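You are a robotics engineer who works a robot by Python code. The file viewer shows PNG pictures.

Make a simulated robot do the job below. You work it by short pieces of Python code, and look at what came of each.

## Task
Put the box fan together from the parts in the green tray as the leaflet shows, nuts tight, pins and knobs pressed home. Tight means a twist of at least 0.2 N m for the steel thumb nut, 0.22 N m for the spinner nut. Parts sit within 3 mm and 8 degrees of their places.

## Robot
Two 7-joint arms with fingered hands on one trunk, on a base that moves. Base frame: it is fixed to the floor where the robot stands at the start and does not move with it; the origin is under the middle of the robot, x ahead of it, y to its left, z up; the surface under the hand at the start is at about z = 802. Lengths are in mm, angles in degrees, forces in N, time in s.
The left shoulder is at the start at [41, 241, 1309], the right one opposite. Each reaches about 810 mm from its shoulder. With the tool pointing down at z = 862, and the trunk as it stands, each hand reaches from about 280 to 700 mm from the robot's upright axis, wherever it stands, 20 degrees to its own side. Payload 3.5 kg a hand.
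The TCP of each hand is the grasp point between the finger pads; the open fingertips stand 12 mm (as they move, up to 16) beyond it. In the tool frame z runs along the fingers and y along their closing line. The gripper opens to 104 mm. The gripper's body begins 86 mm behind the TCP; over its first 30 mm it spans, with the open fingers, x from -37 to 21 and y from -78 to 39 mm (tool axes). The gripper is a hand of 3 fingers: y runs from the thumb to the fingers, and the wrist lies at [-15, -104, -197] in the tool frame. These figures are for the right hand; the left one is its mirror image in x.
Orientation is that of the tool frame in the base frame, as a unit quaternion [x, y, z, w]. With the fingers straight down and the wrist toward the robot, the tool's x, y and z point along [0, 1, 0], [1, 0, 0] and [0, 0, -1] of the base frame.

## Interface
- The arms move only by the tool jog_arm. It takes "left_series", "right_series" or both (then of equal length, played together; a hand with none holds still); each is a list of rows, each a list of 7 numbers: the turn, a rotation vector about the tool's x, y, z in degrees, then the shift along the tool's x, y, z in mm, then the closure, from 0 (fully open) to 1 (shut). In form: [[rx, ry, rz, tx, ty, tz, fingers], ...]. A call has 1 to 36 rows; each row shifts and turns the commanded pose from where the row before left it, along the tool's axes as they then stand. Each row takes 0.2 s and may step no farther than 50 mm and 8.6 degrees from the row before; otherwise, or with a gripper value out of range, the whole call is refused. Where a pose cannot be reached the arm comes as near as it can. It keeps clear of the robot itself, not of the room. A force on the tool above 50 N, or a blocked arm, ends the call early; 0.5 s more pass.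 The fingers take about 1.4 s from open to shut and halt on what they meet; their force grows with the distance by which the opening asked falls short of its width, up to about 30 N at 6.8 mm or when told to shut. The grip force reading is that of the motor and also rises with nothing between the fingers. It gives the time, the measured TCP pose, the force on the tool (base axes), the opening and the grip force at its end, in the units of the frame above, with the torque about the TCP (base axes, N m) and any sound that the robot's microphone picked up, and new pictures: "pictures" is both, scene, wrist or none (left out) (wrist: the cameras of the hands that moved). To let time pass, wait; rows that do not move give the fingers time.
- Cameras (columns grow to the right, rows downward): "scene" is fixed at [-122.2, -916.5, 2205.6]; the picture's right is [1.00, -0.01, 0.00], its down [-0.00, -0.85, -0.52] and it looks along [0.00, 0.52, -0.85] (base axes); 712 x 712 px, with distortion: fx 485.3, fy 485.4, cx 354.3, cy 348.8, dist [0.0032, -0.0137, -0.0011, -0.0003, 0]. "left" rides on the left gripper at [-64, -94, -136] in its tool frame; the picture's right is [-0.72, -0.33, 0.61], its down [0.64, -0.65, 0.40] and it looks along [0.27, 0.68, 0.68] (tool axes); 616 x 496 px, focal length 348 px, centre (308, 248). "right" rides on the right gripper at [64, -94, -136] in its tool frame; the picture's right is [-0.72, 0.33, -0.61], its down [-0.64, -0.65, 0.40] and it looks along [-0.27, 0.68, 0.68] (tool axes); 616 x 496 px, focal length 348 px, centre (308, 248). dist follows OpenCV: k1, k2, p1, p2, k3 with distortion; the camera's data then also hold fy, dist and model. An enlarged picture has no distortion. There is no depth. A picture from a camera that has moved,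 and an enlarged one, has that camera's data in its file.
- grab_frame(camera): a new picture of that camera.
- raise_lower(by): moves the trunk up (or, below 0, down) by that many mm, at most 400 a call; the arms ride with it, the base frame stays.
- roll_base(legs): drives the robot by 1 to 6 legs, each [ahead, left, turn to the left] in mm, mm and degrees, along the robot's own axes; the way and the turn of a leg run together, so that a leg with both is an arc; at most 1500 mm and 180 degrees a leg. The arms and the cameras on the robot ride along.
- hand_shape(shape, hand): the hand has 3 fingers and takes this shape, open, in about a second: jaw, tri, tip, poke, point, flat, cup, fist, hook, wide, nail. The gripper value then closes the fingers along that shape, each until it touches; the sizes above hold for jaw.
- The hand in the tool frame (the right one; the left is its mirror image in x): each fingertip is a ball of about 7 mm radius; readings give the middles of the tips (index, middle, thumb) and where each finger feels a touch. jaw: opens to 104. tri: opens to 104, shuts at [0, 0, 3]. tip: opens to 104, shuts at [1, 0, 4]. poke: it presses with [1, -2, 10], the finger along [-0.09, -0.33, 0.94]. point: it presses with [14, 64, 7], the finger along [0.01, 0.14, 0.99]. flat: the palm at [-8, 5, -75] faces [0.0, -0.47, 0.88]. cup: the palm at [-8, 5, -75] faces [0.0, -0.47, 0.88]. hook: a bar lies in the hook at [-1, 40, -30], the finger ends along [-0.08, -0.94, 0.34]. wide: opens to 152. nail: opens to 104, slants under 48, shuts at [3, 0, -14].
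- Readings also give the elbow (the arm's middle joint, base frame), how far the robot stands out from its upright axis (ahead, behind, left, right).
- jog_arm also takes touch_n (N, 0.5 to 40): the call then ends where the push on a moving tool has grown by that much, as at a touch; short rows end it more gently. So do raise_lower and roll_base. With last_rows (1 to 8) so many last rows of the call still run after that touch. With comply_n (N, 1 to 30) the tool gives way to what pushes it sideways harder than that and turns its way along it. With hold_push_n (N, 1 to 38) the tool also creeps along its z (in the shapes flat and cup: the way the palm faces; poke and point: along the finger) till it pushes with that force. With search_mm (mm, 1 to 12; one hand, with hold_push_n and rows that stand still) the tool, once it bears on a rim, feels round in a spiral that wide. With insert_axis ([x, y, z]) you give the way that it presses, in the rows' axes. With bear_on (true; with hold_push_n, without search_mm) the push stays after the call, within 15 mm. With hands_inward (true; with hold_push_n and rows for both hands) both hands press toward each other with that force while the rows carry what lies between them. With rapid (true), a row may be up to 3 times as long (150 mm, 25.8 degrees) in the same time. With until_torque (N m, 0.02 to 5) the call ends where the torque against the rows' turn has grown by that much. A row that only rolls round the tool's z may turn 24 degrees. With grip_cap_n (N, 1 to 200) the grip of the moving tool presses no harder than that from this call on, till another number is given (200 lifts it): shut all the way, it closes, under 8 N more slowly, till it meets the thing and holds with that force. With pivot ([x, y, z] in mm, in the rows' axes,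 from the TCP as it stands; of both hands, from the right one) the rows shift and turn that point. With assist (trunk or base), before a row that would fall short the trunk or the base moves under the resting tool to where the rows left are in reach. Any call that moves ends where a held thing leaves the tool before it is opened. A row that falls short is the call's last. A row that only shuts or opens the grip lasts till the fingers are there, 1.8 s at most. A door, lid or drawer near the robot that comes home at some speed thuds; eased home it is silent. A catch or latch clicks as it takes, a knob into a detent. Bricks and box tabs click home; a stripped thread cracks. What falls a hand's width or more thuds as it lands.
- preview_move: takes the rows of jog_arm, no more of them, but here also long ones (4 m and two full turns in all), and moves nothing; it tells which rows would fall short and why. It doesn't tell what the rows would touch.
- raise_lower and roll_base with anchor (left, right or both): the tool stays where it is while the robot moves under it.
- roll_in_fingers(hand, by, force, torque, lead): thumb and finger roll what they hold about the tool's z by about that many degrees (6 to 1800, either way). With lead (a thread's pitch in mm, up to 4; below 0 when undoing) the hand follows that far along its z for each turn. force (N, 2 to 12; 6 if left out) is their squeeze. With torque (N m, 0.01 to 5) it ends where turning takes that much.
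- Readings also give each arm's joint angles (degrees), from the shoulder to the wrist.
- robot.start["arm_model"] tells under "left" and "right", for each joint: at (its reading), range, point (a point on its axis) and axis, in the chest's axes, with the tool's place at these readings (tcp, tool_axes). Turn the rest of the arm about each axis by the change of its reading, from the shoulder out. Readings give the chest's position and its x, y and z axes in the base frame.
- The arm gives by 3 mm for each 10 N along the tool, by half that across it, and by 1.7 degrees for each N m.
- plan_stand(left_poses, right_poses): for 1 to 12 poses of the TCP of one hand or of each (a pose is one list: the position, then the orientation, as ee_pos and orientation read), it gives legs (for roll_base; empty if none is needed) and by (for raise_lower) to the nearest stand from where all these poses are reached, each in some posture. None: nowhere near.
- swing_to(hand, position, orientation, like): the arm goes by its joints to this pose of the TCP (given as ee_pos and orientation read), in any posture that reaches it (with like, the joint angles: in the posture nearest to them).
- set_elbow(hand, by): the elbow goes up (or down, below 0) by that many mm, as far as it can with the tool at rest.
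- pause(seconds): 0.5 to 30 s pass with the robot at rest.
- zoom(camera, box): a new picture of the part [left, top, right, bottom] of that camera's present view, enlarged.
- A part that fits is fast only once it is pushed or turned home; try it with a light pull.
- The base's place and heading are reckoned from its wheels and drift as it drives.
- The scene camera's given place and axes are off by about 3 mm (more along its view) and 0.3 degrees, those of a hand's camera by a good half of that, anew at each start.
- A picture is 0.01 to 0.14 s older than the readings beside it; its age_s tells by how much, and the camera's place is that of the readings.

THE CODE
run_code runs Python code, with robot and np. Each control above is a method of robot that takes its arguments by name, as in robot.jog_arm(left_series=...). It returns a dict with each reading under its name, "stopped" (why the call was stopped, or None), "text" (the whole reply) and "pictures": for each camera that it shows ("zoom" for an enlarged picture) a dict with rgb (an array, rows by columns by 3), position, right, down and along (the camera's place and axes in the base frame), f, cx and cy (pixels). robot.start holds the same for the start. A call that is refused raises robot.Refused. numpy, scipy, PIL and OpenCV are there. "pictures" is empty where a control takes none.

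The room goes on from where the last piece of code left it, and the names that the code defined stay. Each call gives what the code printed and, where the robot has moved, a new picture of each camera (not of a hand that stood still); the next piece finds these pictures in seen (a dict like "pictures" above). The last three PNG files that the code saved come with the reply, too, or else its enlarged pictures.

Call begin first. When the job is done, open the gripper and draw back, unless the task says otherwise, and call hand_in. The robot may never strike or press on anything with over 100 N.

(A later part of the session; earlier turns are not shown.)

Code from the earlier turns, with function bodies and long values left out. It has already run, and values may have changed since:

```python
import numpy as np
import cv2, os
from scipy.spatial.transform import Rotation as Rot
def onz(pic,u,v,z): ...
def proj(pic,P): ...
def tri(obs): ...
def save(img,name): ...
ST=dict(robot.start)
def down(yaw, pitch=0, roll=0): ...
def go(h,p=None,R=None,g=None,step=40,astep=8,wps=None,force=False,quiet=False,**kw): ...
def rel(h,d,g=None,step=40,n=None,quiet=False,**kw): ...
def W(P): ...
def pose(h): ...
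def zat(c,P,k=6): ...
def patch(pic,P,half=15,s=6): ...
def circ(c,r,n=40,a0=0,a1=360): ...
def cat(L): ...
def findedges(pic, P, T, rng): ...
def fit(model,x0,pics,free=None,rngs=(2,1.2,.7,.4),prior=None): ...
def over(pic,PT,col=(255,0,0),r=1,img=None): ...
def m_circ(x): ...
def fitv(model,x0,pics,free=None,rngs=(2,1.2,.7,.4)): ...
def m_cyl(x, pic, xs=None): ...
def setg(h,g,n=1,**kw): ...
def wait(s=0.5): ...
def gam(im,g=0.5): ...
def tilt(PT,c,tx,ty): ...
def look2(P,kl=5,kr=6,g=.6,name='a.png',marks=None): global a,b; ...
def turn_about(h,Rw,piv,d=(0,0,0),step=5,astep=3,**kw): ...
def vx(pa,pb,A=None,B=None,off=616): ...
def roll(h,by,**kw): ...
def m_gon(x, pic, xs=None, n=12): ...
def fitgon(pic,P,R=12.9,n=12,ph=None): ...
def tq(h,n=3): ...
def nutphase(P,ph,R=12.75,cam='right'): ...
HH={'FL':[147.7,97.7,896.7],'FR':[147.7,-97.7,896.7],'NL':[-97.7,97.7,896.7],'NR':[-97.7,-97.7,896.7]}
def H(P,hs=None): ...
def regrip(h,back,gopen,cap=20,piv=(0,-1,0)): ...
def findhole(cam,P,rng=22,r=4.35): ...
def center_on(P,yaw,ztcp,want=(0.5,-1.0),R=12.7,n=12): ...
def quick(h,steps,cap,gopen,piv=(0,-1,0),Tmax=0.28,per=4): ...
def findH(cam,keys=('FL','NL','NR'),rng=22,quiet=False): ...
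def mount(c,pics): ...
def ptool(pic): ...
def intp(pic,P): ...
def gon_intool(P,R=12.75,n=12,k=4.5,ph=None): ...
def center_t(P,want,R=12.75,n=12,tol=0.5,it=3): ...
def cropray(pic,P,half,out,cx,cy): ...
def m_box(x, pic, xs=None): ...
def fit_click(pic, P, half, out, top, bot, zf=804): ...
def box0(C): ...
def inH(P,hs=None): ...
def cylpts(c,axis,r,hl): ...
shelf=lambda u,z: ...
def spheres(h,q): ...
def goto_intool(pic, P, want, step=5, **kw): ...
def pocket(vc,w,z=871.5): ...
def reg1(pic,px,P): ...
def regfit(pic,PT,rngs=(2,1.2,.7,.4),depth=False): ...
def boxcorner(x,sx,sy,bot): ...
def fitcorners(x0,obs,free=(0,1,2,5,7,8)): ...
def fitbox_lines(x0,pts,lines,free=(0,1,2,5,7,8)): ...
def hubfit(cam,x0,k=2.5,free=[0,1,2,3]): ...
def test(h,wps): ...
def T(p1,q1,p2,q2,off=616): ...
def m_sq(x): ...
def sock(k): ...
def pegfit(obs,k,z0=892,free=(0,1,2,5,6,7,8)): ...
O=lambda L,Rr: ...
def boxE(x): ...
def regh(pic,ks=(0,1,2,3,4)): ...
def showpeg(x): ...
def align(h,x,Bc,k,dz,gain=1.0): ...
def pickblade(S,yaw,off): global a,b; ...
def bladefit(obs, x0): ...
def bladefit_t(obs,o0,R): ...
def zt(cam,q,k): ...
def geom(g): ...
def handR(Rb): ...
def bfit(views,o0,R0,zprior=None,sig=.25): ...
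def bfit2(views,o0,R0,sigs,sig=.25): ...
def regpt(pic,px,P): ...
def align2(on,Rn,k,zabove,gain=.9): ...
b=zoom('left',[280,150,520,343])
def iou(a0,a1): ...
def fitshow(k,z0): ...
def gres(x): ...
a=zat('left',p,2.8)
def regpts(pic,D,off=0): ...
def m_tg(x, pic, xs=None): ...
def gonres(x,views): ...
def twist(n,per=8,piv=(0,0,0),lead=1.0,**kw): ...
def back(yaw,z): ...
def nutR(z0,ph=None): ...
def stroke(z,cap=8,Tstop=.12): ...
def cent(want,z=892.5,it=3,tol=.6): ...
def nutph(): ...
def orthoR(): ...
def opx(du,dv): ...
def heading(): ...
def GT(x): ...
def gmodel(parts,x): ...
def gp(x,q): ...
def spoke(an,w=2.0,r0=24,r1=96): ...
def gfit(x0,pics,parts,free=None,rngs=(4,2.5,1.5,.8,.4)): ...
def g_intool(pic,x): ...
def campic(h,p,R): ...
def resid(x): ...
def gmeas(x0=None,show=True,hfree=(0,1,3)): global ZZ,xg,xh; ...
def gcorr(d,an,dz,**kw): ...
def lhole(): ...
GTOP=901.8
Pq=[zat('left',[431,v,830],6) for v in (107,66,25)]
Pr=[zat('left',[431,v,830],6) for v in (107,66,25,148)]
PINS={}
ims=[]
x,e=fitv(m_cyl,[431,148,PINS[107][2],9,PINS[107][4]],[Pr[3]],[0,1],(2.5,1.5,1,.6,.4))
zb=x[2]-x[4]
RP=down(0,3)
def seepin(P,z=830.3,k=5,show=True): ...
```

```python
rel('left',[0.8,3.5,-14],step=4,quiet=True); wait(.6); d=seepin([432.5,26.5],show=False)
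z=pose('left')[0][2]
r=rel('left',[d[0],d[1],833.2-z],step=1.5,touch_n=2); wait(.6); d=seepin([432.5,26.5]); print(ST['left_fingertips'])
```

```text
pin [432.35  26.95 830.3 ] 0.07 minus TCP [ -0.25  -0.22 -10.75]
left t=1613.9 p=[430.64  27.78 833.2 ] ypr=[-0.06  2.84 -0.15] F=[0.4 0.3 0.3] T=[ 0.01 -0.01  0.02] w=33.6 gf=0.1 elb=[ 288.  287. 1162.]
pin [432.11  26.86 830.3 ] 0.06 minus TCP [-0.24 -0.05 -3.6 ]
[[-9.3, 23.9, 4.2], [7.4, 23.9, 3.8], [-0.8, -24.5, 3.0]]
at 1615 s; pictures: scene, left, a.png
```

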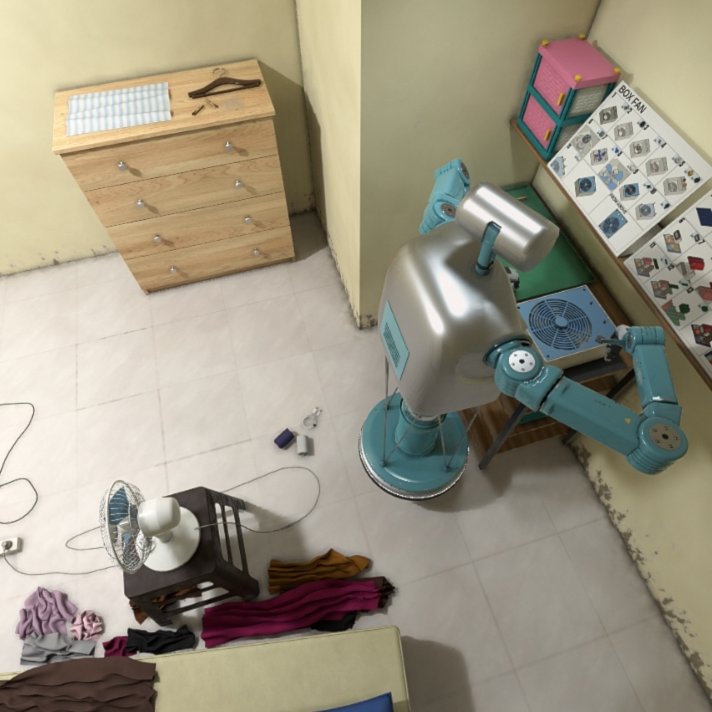

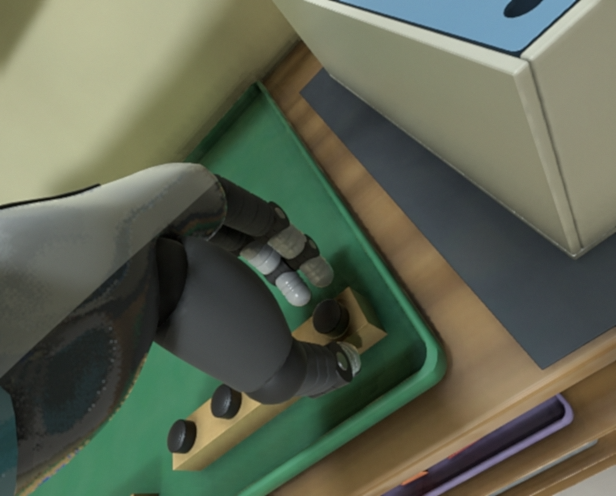

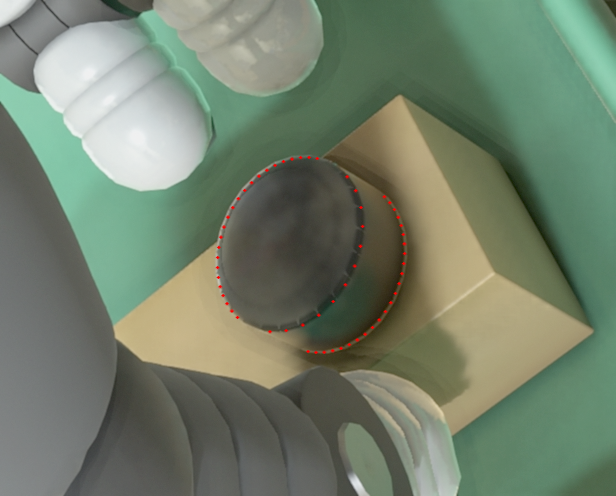

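```python
setg('left',1.0,grip_cap_n=5); wait(.6)
print(ST['left_grip_width'],ST['left_grip_force'],ST['left_touch'],ST['left_fingertips'],W(ST['left_mean force']))
d=seepin([432.5,26.5])
```

```text
w 11.6 gf 4.7 tips [[-9.3, 9.3, 5.5], [7.8, 12.3, 3.9], [-0.1, -18.1, 3.2]] {'left_mean force': [0.51, 0.1, 0.82], 'left_touch': [[-8.7, 6.7, 7.0], [4.3, 9.1, 11.6], [-1.3, -11.8, 3.3]], 'right_mean force': [0.09, 0.21, 0.15]}
12.9 5.3 [[-6.4, 5.7, 4.8], [5.3, 9.3, 11.3], [-1.7, -10.3, 3.6]] [[-8.9, 10.3, 3.5], [9.2, 10.3, 4.4], [0.4, -16.9, 2.1]] [ 2.77 -0.14  1.9 ]
pin [432.39  27.55 830.3 ] 0.06 minus TCP [-0.76  0.56 -4.32]
at 1617 s; pictures: scene, left, a.png
```

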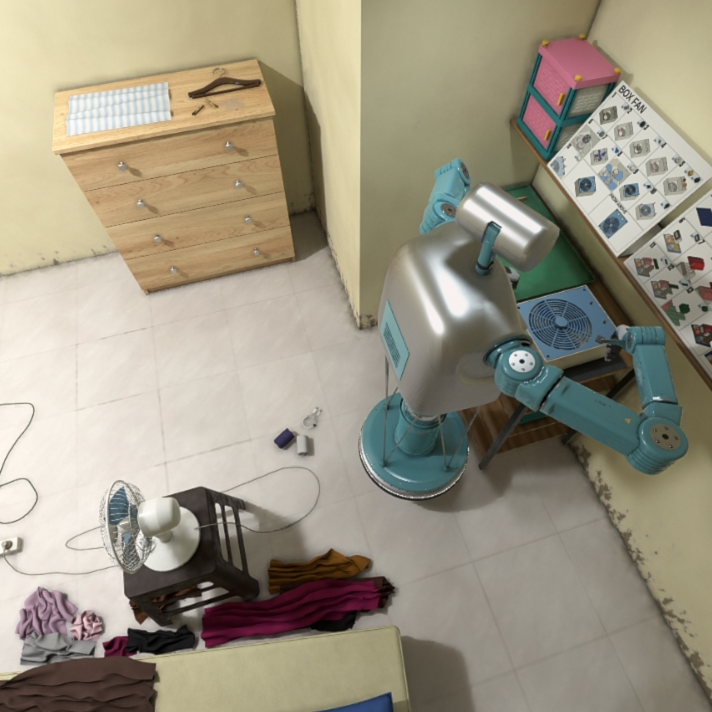

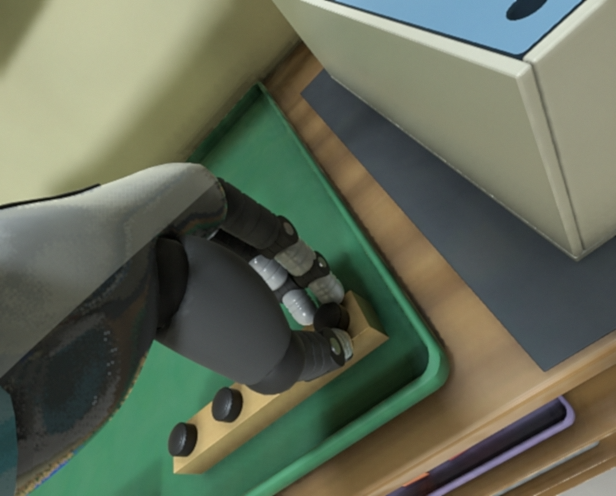

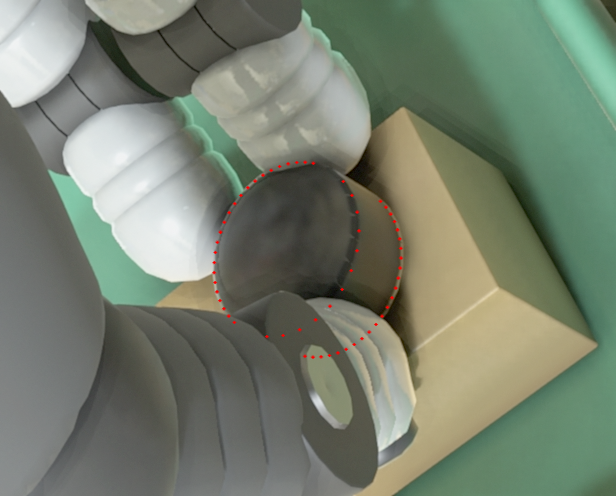

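```python
r=rel('left',[0.8,0,3],step=.7); wait(.5); print(ST['left_grip_width'],ST['left_touch'],ST['left_fingertips'],W(ST['left_mean force']))
r=rel('left',[0,0,22],step=2); wait(.6); print(ST['left_grip_width'],ST['left_touch'],ST['left_fingertips'],W(ST['left_mean force']))
p=pose('left')[0]; pic=zat('left',p+[0,0,-12],5); save(gam(pic['rgb'],.6),'a.png')
```

```text
left t=1618.1 p=[430.42  27.01 836.  ] ypr=[-0.22  3.   -0.17] F=[-0.7 -0.6  0.3] T=[ 0.01 -0.02 -0.02] w=12.1 gf=3.1 elb=[ 286.  285. 1166.]
  left_touch: [[-5.5, 6.3, 4.4], [5.3, 3.7, 3.2], [-1.1, -11.1, 2.7]]
9.0 [[-6.5, 4.5, 3.5], [4.3, 3.0, 3.0], [-0.8, -11.2, 3.4]] [[-8.9, 10.3, 3.5], [8.8, 8.9, 4.2], [0.8, -17.4, 3.0]] [-0.   -0.22 -0.12]
left t=1621.2 p=[431.16  27.42 858.8 ] ypr=[-0.06  2.93 -0.08] F=[0.5 0.1 0.3] T=[ 0.01 -0.02  0.02] w=11.9 gf=4.0 elb=[ 286.  289. 1182.]
  left_touch: [[-7.3, 5.7, 4.9], [4.9, 4.0, 2.4], [-1.2, -10.8, 3.5]]
11.9 [[-7.2, 6.2, 4.3], [5.1, 4.0, 2.9], [-1.5, -10.9, 2.3]] [[-8.9, 10.3, 3.5], [8.8, 8.9, 4.2], [0.2, -16.8, 3.1]] [ 0.14 -0.09  0.28]
at 1622 s; pictures: scene, left, a.png
```

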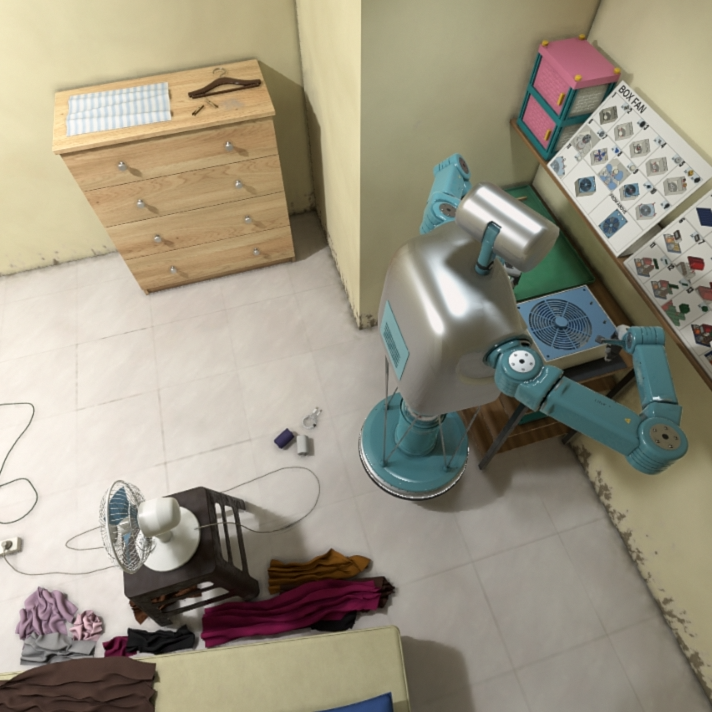

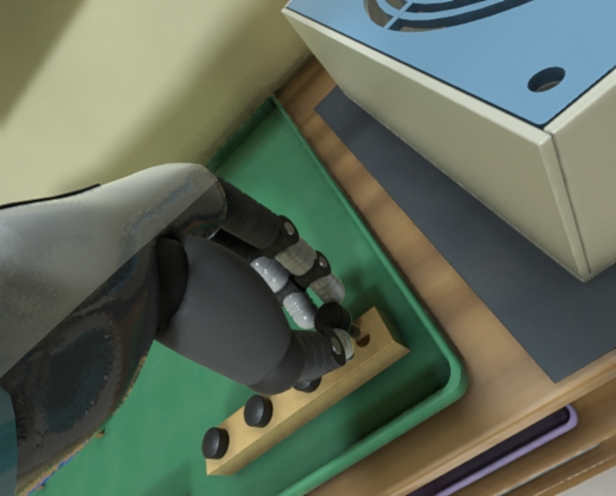

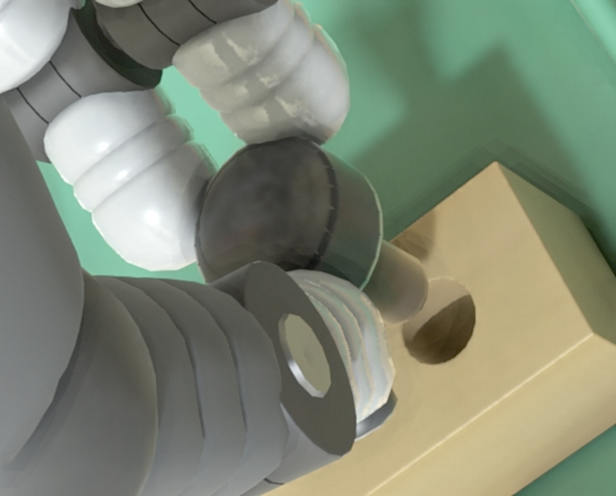

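```python
def carry(wps,step=15,wmin=6):
    for P,R in wps:
        r=go('left',P,R,step=step,quiet=True)
        print(pose('left')[0].round(1),ST['left_grip_width'],ST['left_grip_force'],r.get('left_touch'))
        if r['stopped'] or ST['left_grip_width']<wmin: raise RuntimeError('carry')
Pn=H(HH['NR'])
carry([([490,30,900],RP),([510,10,952],RP),([490,-150,952],RP),([Pn[0]+1,Pn[1]+1,942],RP)])
wait(.6)
look2([Pn[0],Pn[1]-1,915],4,6)
```

```text
[489.8  29.8 900.3] 11.9 3.3 [[-5.4, 6.6, 3.6], [5.3, 4.4, 4.0], [-1.2, -10.5, 2.6]]
[509.9   9.3 950.8] 11.9 3.7 [[-7.3, 6.0, 3.7], [4.3, 4.6, 3.1], [-0.7, -10.2, 3.1]]
[ 491.3 -148.7  953.3] 11.9 3.1 [[-7.1, 5.9, 4.1], [4.7, 4.5, 2.8], [-1.5, -11.1, 3.1]]
[ 417.  -282.1  941.6] 12.2 3.9 [[-6.1, 6.3, 4.0], [4.7, 4.5, 3.2], [-0.2, -11.0, 3.6]]
at 1630 s; pictures: scene, left, a.png
```

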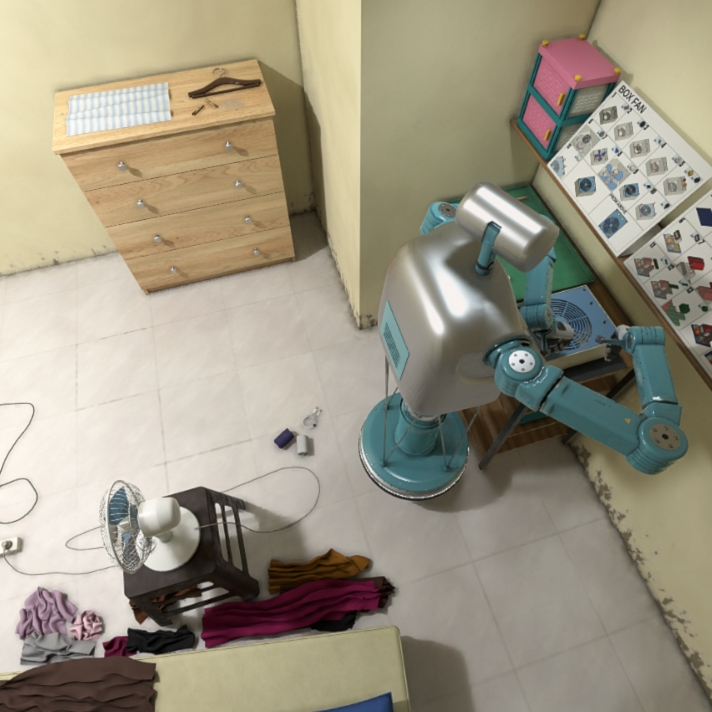

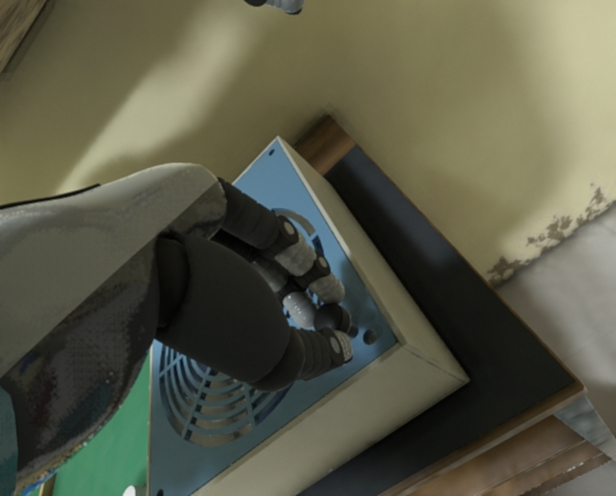

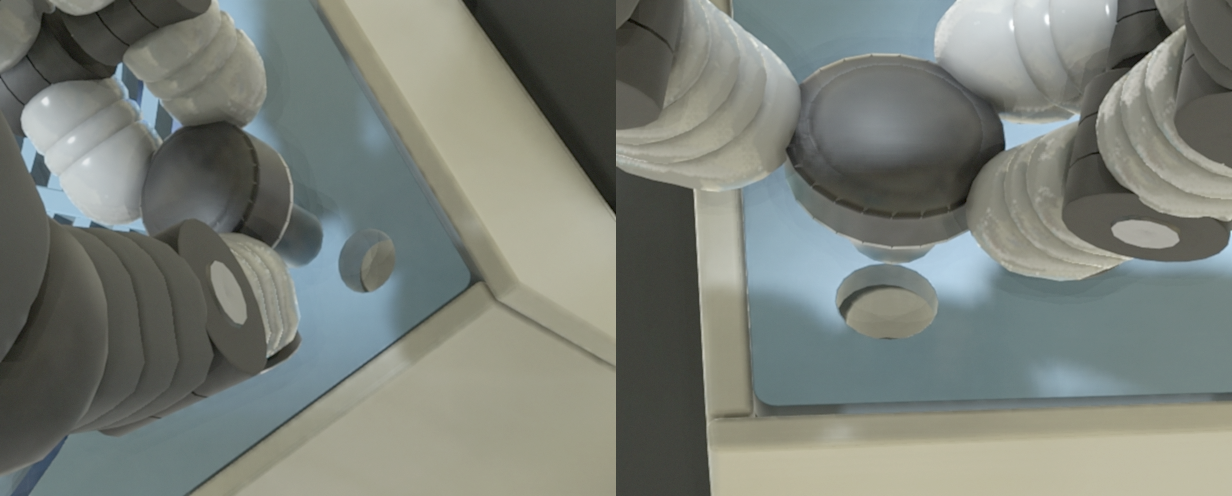

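```python
def reghole(pic,P,r=4.5):
    Q=np.array([P[0],P[1],GTOP])
    s=6; rng=7; im=cv2.cvtColor(patch(pic,Q,rng+9,s),cv2.COLOR_RGB2GRAY).astype(np.float32)
    best=None
    for du in(-3,-1.5,0,1.5,3):
        for dv in (-4.5,-3,-1.5,0,1.5,3):
            x,e=fit(m_circ,[Q[0]+du,Q[1]+dv,GTOP,r],[pic],[0,1],(1.2,.7,.4))
            E=findedges(pic,*m_circ(x),.3); sc=np.mean(np.clip(E[2],0,12)*(np.abs(np.sum((proj(pic,m_circ(x)[0])-E[0])*E[1],1)/E[3])<.2))
            if best is None or sc>best[0]: best=(sc,x,e)
    d=best[1][:3]-Q; q=dict(pic); q['position']=pic['position']-d; print('reg',d.round(2),round(best[0],1),round(best[2],2)); return q
Ph=np.array([Pn[0],Pn[1],GTOP])
A_=reghole(a,Ph); B_=reghole(b,Ph)
save(np.hstack([over(z,circ(Ph,4.5),img=gam(z['rgb'],.6)) for z in (A_,B_)]),'a.png')
print(tri([(A_,200,185),(B_,897-616,136)]), tri([(A_,300,238),(B_,893-616,228)]),pose('left')[0])
```

```text
reg [ 0.83 -2.78  0.  ] 9.0 0.05
reg [-2.94 -1.95  0.  ] 8.6 0.09
(array([ 416.02, -281.13,  939.95]), [0.17, 0.17]) (array([ 416.43, -280.72,  916.42]), [0.27, 0.27]) [ 416.96 -281.85  941.5 ]
at 1630 s; pictures: a.png
```

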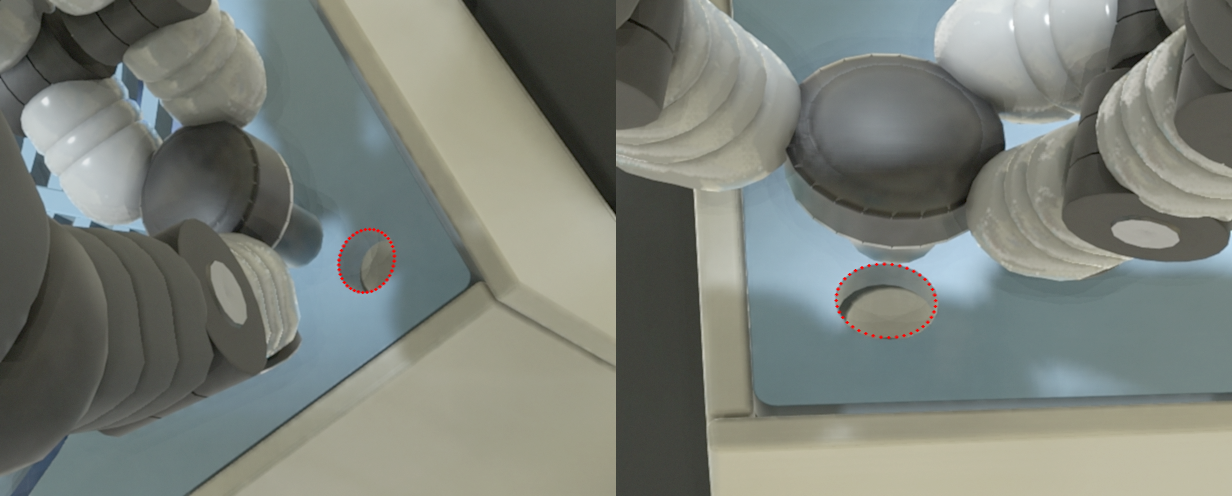

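```python
def m_pin(x,pic,xs=None): # cx,cy,ztop,tx,ty,L,rs
    xs=x if xs is None else xs
    d=pic['position']-xs[:3]; an=np.degrees(np.arctan2(d[1],d[0]))
    L=[circ(x[:3],9.03,40),circ([x[0],x[1],x[2]-7.45],9.03,24,an-60,an+70),circ([x[0],x[1],x[2]-7.45-x[5]],x[6],20,an-55,an+65)]
    return tilt(cat(L),np.array(x[:3]),x[3],x[4])
def pintip(x): return np.array(x[:3])+Rot.from_rotvec(np.radians([x[3],x[4],0])).apply([0,0,-7.45-x[5]])
xp,e=fitv(m_pin,[416,-281.1,939.8,0,0,16,3.9],[A_,B_],None,(1.5,1,.6,.4,.3)); print(xp.round(2),e,'tip-hole',(pintip(xp)-Ph).round(2))
save(np.hstack([over(z,m_pin(xp,z),img=gam(z['rgb'],.6)) for z in (A_,B_)]),'a.png')
```

```text
[ 416.03 -280.8   939.56    0.25   -1.07   15.74    3.9 ] 0.059170604392988116 tip-hole [ 0.24  2.16 14.57]
at 1630 s; pictures: a.png
```

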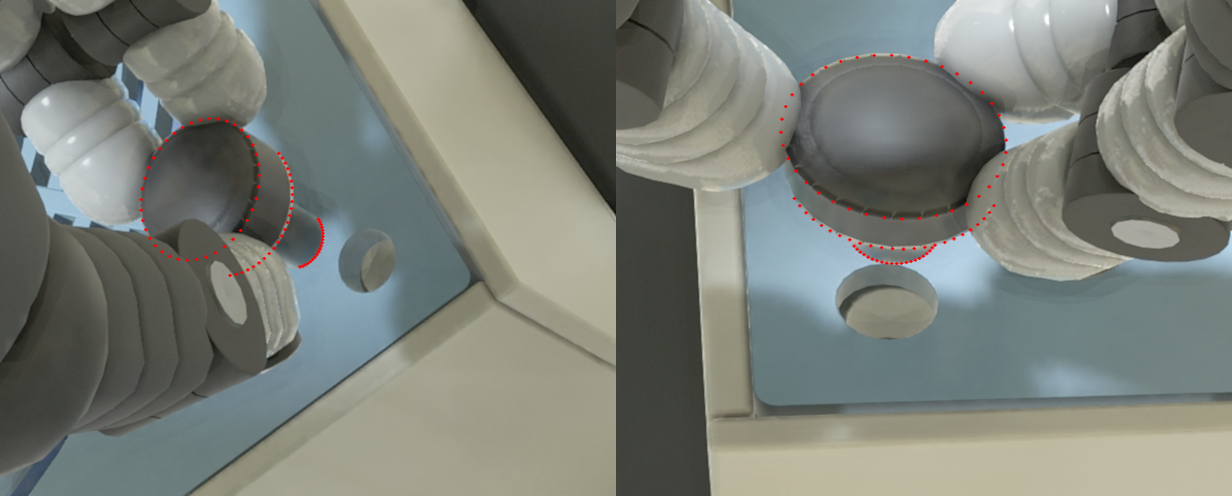

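```python
def pinmeas(Ph,x0,show=True,kl=5,kr=7):
    global A_,B_,xp
    look2(Ph+[0,-1,10],kl,kr)
    A_=reghole(a,Ph); B_=reghole(b,Ph)
    xp,e=fitv(m_pin,x0,[A_,B_],[0,1,2,3,4],(2,1.5,1,.6,.4,.3)); d=pintip(xp)-Ph
    print(xp.round(2),round(e,3),'tip-hole',d.round(2))
    if show: save(np.hstack([over(z,circ(Ph,4.5),col=(0,255,0),r=.7,img=over(z,m_pin(xp,z),img=gam(z['rgb'],.6),r=.8)) for z in (A_,B_)]),'a.png')
    return d
mv=np.array([0,-2.1,-8.5]); rel('left',mv,step=2); wait(.6)
d=pinmeas(Ph,xp+[*mv,0,0,0,0])
```

```text
left t=1631.7 p=[ 417.92 -284.31  932.9 ] ypr=[-0.06  2.93 -0.08] F=[-0.1  0.3  0.8] T=[0.01 0.02 0.02] w=12.7 gf=3.1 elb=[ 412.   -8. 1123.]
  left_touch: [[-6.6, 5.7, 4.8], [3.2, 4.2, 3.4], [-0.7, -10.8, 3.7]]
reg [-0.65 -2.31  0.  ] 6.9 0.03
reg [-2.79 -2.41  0.  ] 7.4 0.03
[ 415.9  -283.05  931.29    0.55    2.87   15.74    3.9 ] 0.082 tip-hole [-1.47  0.02  6.33]
at 1632 s; pictures: scene, left, a.png
```

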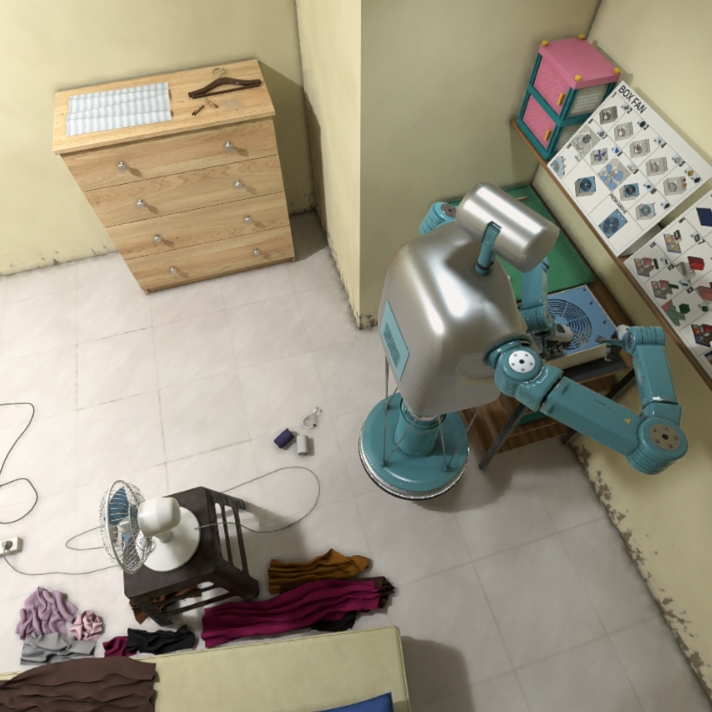

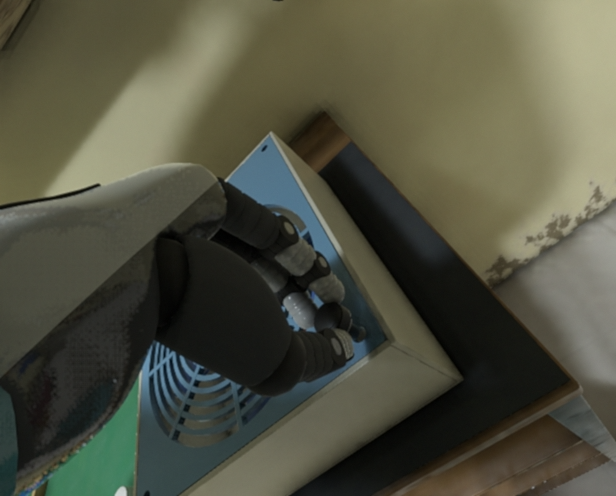

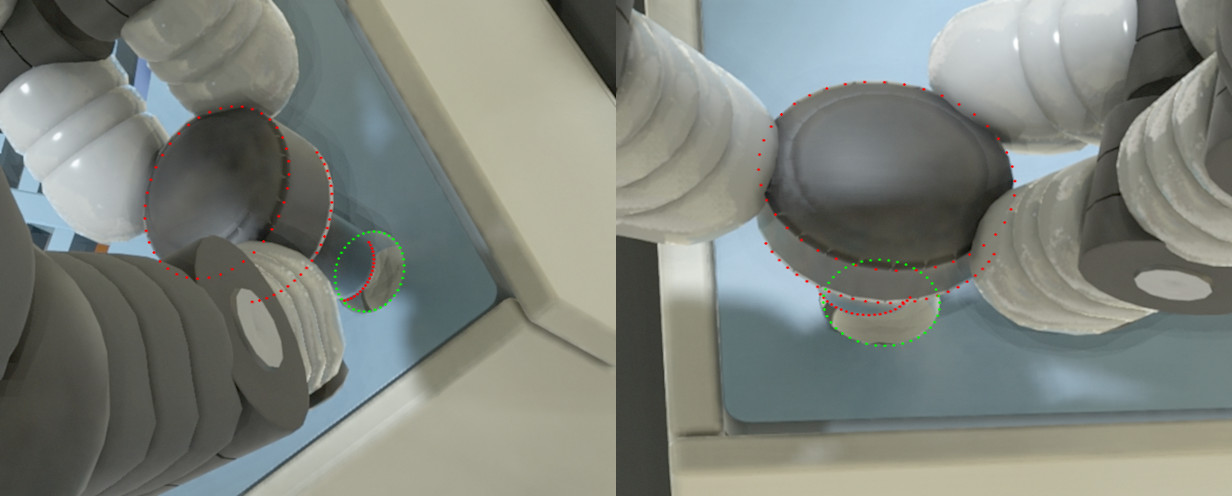

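```python
def pincorr(d,dz,off=(0,0),gain=1.0,**kw):
    tip=pintip(xp); p=pose('left')[0]
    Rw=Rot.from_rotvec(np.radians([-gain*xp[3],-gain*xp[4],0]))
    piv=p+(tip-xp[:3])+[-1.5,0,-2.5]
    mv=np.array([off[0]-d[0],off[1]-d[1],dz])
    r=turn_about('left',Rw,piv,d=mv,step=1.5,astep=1.5,**kw)
    top=tip+mv+Rw.apply(xp[:3]-tip)
    return np.r_[top,(1-gain)*xp[3],(1-gain)*xp[4],xp[5],xp[6]]
x0=pincorr(d,-2,off=(0.2,0)); wait(.6)
d=pinmeas(Ph,x0)
```

```text
left t=1633.1 p=[ 418.24 -285.02  931.6 ] ypr=[ 0.36  5.45 -0.21] F=[ 0.1 -0.1 -0.2] T=[ 0.02  0.02 -0.03] w=12.7 gf=3.4 elb=[ 408.  -12. 1115.]
  left_touch: [[-7.4, 6.0, 4.1], [3.7, 5.2, 2.7], [-1.4, -11.3, 2.8]]
reg [-1.1  -2.25  0.  ] 7.8 0.03
reg [-2.8 -2.3  0. ] 5.4 0.06
[ 417.02 -283.21  929.33   -0.07    0.08   15.74    3.9 ] 0.062 tip-hole [ 0.77 -0.38  4.34]
at 1634 s; pictures: scene, a.png
```

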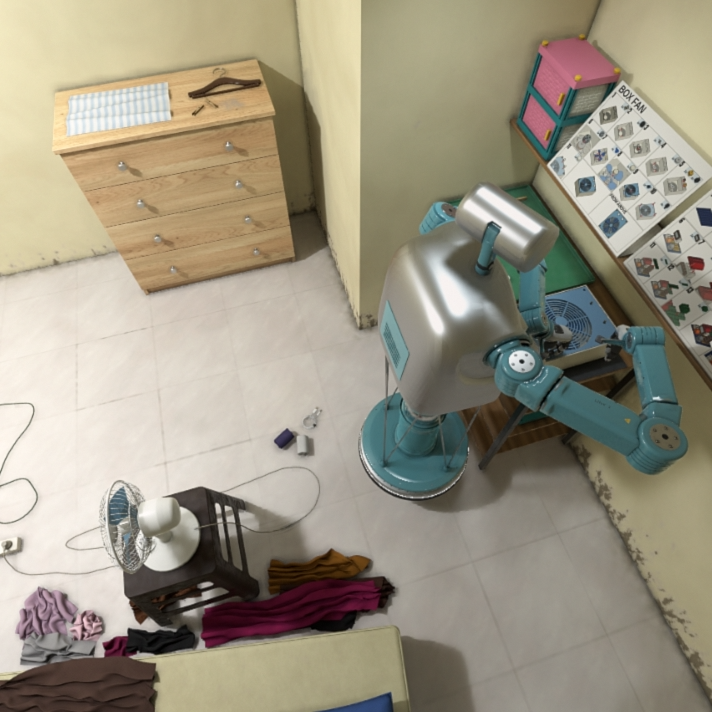

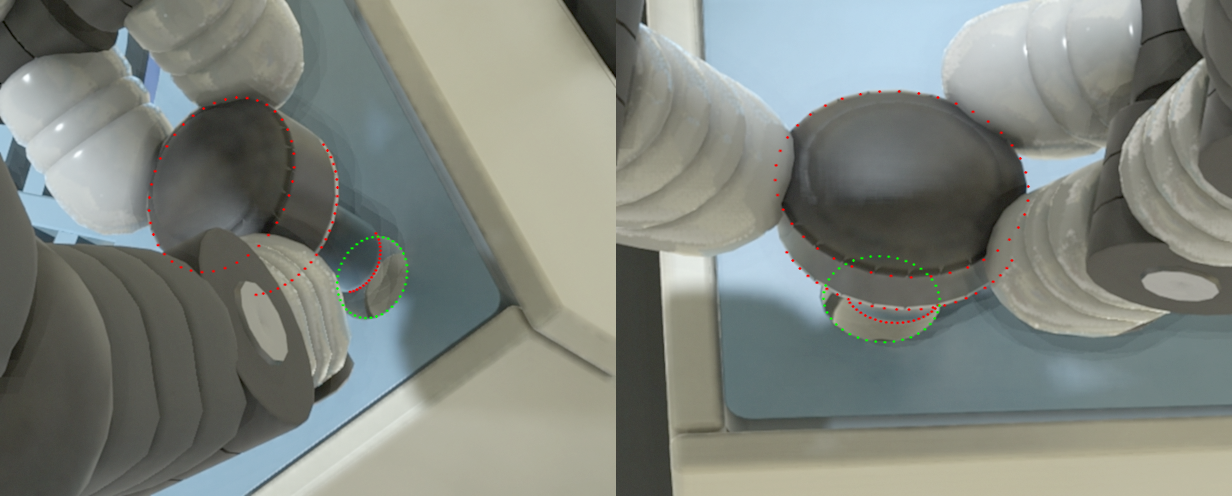

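```python
z0=pose('left')[0][2]
rel('left',[-0.55,0.3,-2],step=.8,quiet=True)
r=rel('left',[0,0,-16],step=.8,touch_n=2); wait(.6)
print('went down',z0-pose('left')[0][2],W(ST['left_mean force']),ST['left_touch'])
look2(Ph+[0,-1,10],5,7)
```

```text
left t=1638.0 p=[ 417.28 -285.48  923.5 ] ypr=[ 0.37  5.36 -0.28] F=[0.  0.1 1.1] T=[-0.05  0.01  0.  ] w=12.7 gf=4.6 elb=[ 377.   -8. 1064.]
  STOPPED: stopped in row 13 (left hand): the force on the tool changed by as much as was asked; the commanded pose now lies on the row's line, as far along as the tool got
  left_touch: [[-6.9, 6.4, 3.4], [4.9, 3.3, 2.5], [-1.7, -10.8, 2.5]]
  stopped in row 13 (left hand): the force on the tool changed by as much as was asked; the commanded pose now lies on the row's line, as far along as the tool got
went down 7.7000000000000455 [-0.38  0.28  1.02] [[-5.5, 5.1, 3.9], [6.0, 4.3, 2.7], [-1.5, -11.7, 2.5]]
at 1639 s; pictures: scene, left, a.png
```

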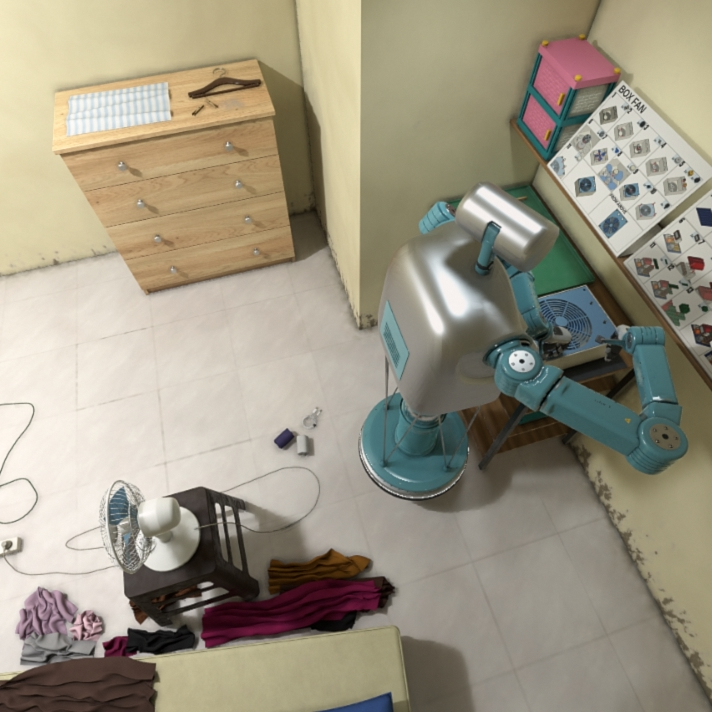

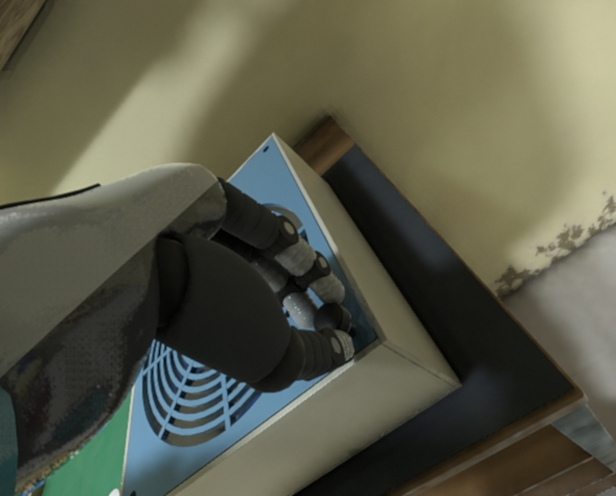

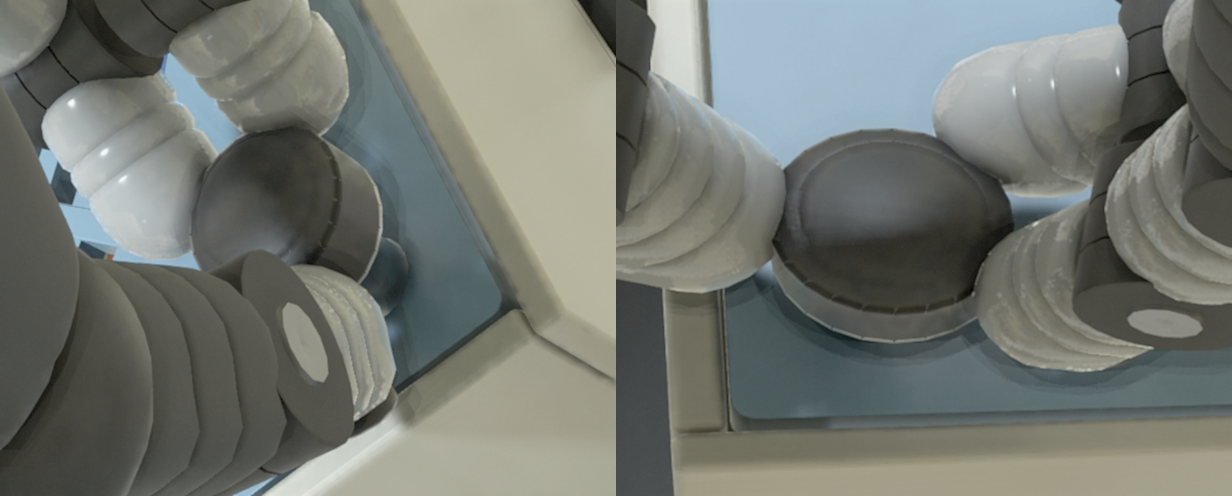

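```python
def shiftcam(pic,d):
    q=dict(pic); q['position']=pic['position']-np.array([d[0],d[1],0]); return q
def m_head(x,pic,xs=None):
    xs=x if xs is None else xs
    d=pic['position']-xs[:3]; an=np.degrees(np.arctan2(d[1],d[0]))
    return tilt(cat([circ(x[:3],9.03,40),circ([x[0],x[1],x[2]-7.45],9.03,24,an-60,an+70)]),np.array(x[:3]),x[3],x[4])
def headmeas(Ph,z,ra,rb,new=True):
    global xp
    if new: look2(Ph+[0,-1,10],5,7)
    A2,B2=shiftcam(a,ra),shiftcam(b,rb)
    xp,e=fitv(m_head,[Ph[0],Ph[1],z,0,0,15.74,3.9],[A2,B2],[0,1,2,3,4],(2,1.5,1,.6,.4,.3))
    print(xp.round(2),round(e,3),'head bottom above grille',round(xp[2]-7.45-GTOP,2),'tip-hole',(pintip(xp)-Ph).round(2))
    save(np.hstack([over(z,m_head(xp,z),img=gam(z['rgb'],.6),r=.8) for z in (A2,B2)]),'a.png')
headmeas(Ph,921,(-1,-2.3),(-2.8,-2.3),new=False)
z0=pose('left')[0][2]
r=rel('left',[0,0,-8],step=.6,touch_n=4); wait(.6)
print('went down',z0-pose('left')[0][2],W(ST['left_mean force']),ST['left_touch'])
headmeas(Ph,921-(z0-pose('left')[0][2]),(-1,-2.3),(-2.8,-2.3))
```

```text
[ 416.32 -283.68  922.24    1.3    -1.78   15.74    3.9 ] 0.04 head bottom above grille 12.99 tip-hole [ 0.83 -0.3  -2.74]
left t=1640.9 p=[ 417.39 -285.09  922.2 ] ypr=[ 0.46  5.34 -0.45] F=[-0.   0.2  1.3] T=[0.01 0.01 0.02] w=10.3 gf=5.0 elb=[ 376.   -7. 1063.]
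  STOPPED: stopped in row 9 (left hand): the force on the tool changed by as much as was asked; the commanded pose now lies on the row's line, as far along as the tool got
  left_touch: [[-6.6, 5.7, 3.9], [4.6, 4.3, 4.0], [-0.5, -10.9, 2.8]]
  stopped in row 9 (left hand): the force on the tool changed by as much as was asked; the commanded pose now lies on the row's line, as far along as the tool got
went down 1.599999999999909 [-0.34  0.09  1.36] [[-6.0, 6.6, 4.0], [5.3, 3.7, 3.3], [-1.9, -11.3, 2.4]]
[ 415.99 -284.51  921.59    2.35   -1.96   15.74    3.9 ] 0.047 head bottom above grille 12.34 tip-hole [ 0.57 -0.7  -3.36]
at 1641 s; pictures: scene, a.png
```

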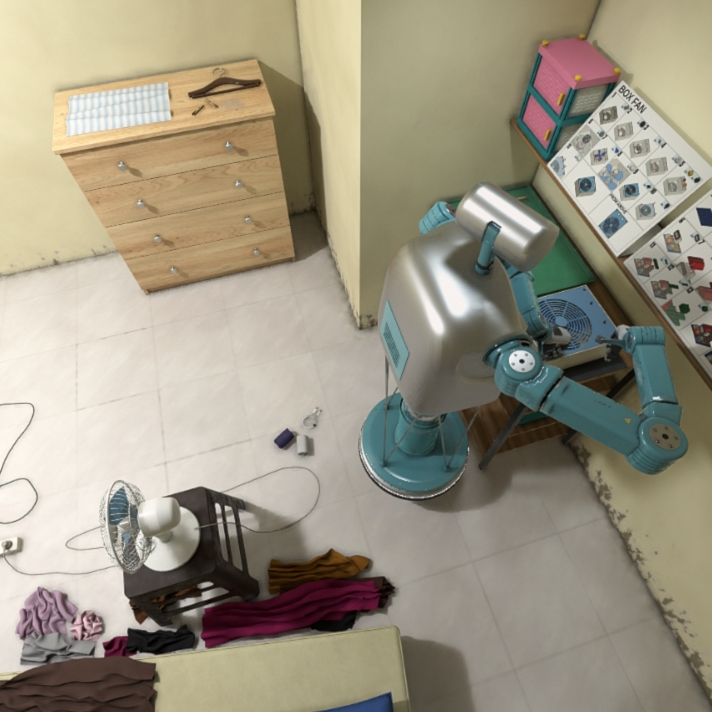

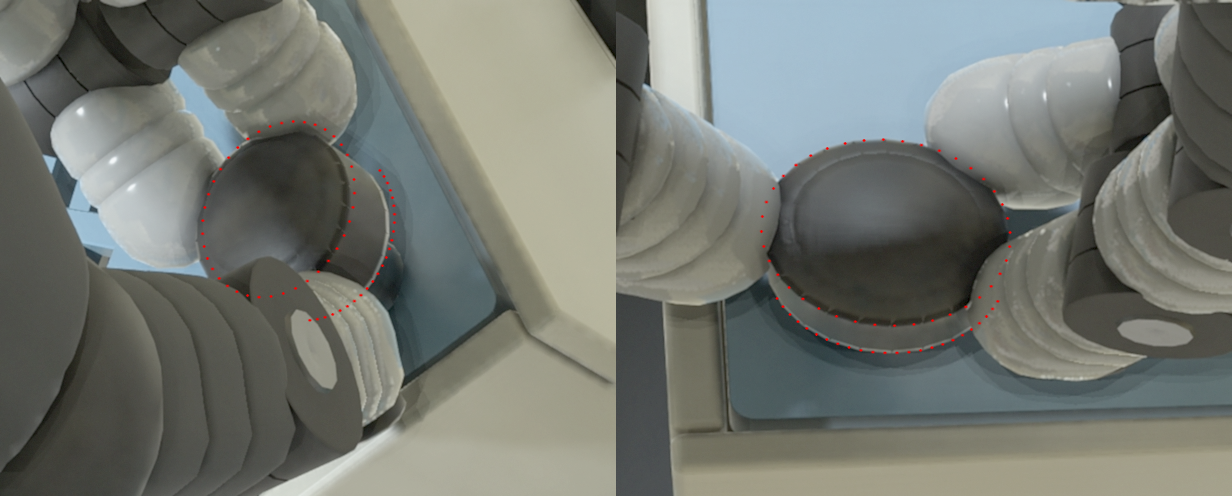

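```python
z0=pose('left')[0][2]
for mv in ([0,0.8,0],[0,0.7,0],[0.6,0,0]):
    rel('left',mv,step=.4,quiet=True)
    r=rel('left',[0,0,-4],step=.5,touch_n=2.5,quiet=True); wait(.5)
    print(mv,'down',round(z0-pose('left')[0][2],1),W(ST['left_mean force']).round(1),ST['left_touch'])
    if z0-pose('left')[0][2]>2.5: break
headmeas(Ph,921-(z0-pose('left')[0][2]),(-1,-2.3),(-2.8,-2.3))
```

```text
left t=1643.6 p=[ 417.95 -284.21  922.8 ] ypr=[ 0.37  5.34 -0.44] F=[ 0.4 -0.   2.2] T=[-0.02 -0.01 -0.02] w=11.3 gf=5.0 elb=[ 376.   -7. 1062.]
  STOPPED: stopped in row 4 (left hand): the force on the tool changed by as much as was asked; the commanded pose now lies on the row's line, as far along as the tool got
  left_touch: [[-7.1, 5.6, 4.0], [4.7, 4.6, 2.9], [-0.6, -10.0, 3.2]]
  stopped in row 4 (left hand): the force on the tool changed by as much as was asked; the commanded pose now lies on the row's line, as far along as the tool got
[0, 0.8, 0] down -0.9 [0.1 0.1 1.3] [[-7.0, 6.8, 3.6], [4.4, 3.9, 2.8], [-0.6, -10.5, 3.2]]
[0, 0.7, 0] down 3.1 [-0.5 -0.1  3.1] [[-5.1, 5.8, 4.3], [4.8, 4.2, 3.0], [-0.8, -10.1, 2.8]]
[ 416.9  -281.54  919.29   -3.22   -0.58   15.74    3.9 ] 0.059 head bottom above grille 10.04 tip-hole [ 0.92  0.01 -5.67]
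at 1647 s; pictures: scene, left, a.png
```

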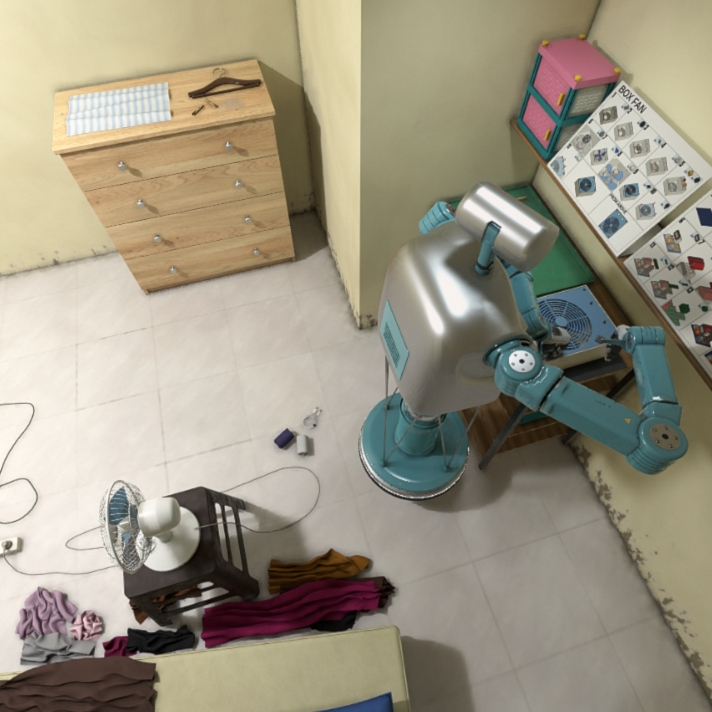

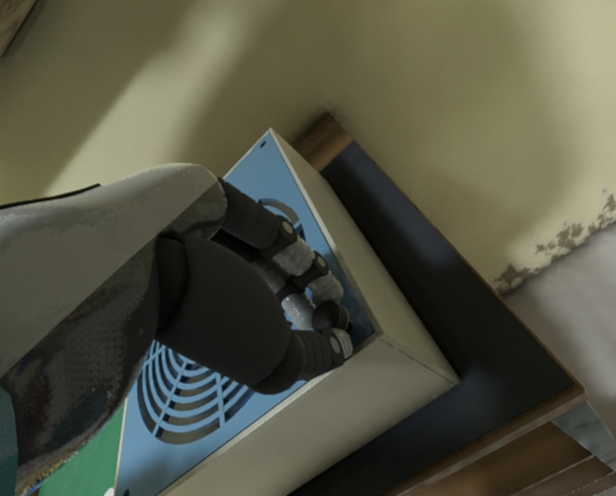

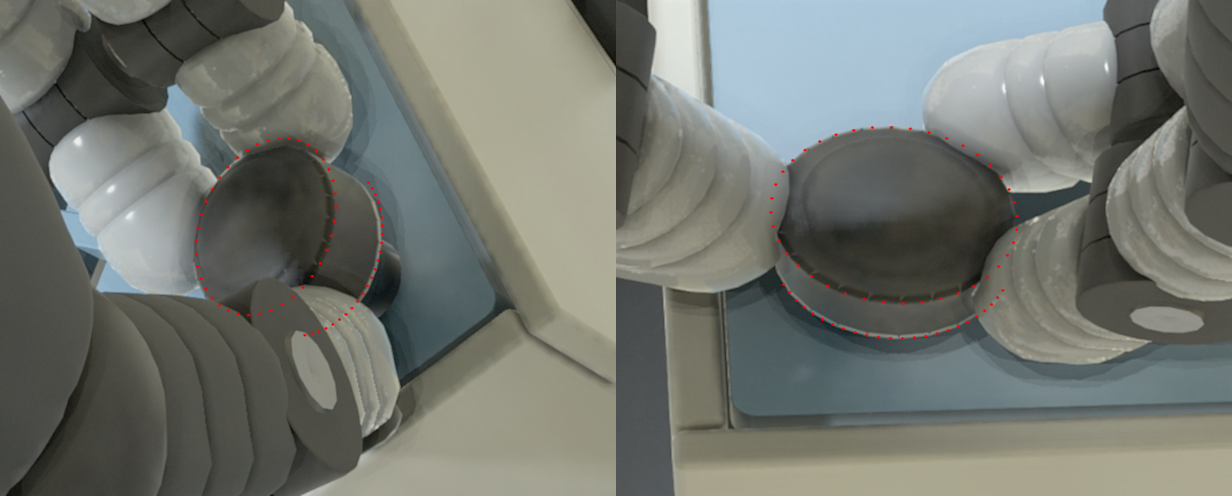

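```python
z0=pose('left')[0][2]
rel('left',[0,-1.2,0.3],step=.4,quiet=True)
r=rel('left',[0,0,-9],step=.6,touch_n=3,quiet=True); wait(.5)
print('down',round(z0-pose('left')[0][2],1),W(ST['left_mean force']).round(1),ST['left_touch'])
headmeas(Ph,919.3-(z0-pose('left')[0][2]),(-1,-2.3),(-2.8,-2.3))
```

```text
left t=1650.5 p=[ 418.18 -284.49  917.6 ] ypr=[ 0.46  5.27 -0.35] F=[-0.4  0.7  0.2] T=[-0.01 -0.01 -0.03] w=12.2 gf=5.4 elb=[ 375.   -4. 1057.]
  STOPPED: stopped in row 8 (left hand): the force on the tool changed by as much as was asked; the commanded pose now lies on the row's line, as far along as the tool got
  left_touch: [[-5.5, 6.2, 4.3], [4.7, 3.1, 3.2], [-0.7, -10.8, 2.9]]
  stopped in row 8 (left hand): the force on the tool changed by as much as was asked; the commanded pose now lies on the row's line, as far along as the tool got
down 1.5 [-0.1  0.9  1.1] [[-5.9, 6.4, 4.5], [3.9, 3.9, 3.8], [-0.4, -10.1, 3.4]]
[ 417.27 -281.94  914.87   -0.01   -0.18   15.74    3.9 ] 0.05 head bottom above grille 5.62 tip-hole [  1.12   0.91 -10.12]
at 1651 s; pictures: scene, a.png
```

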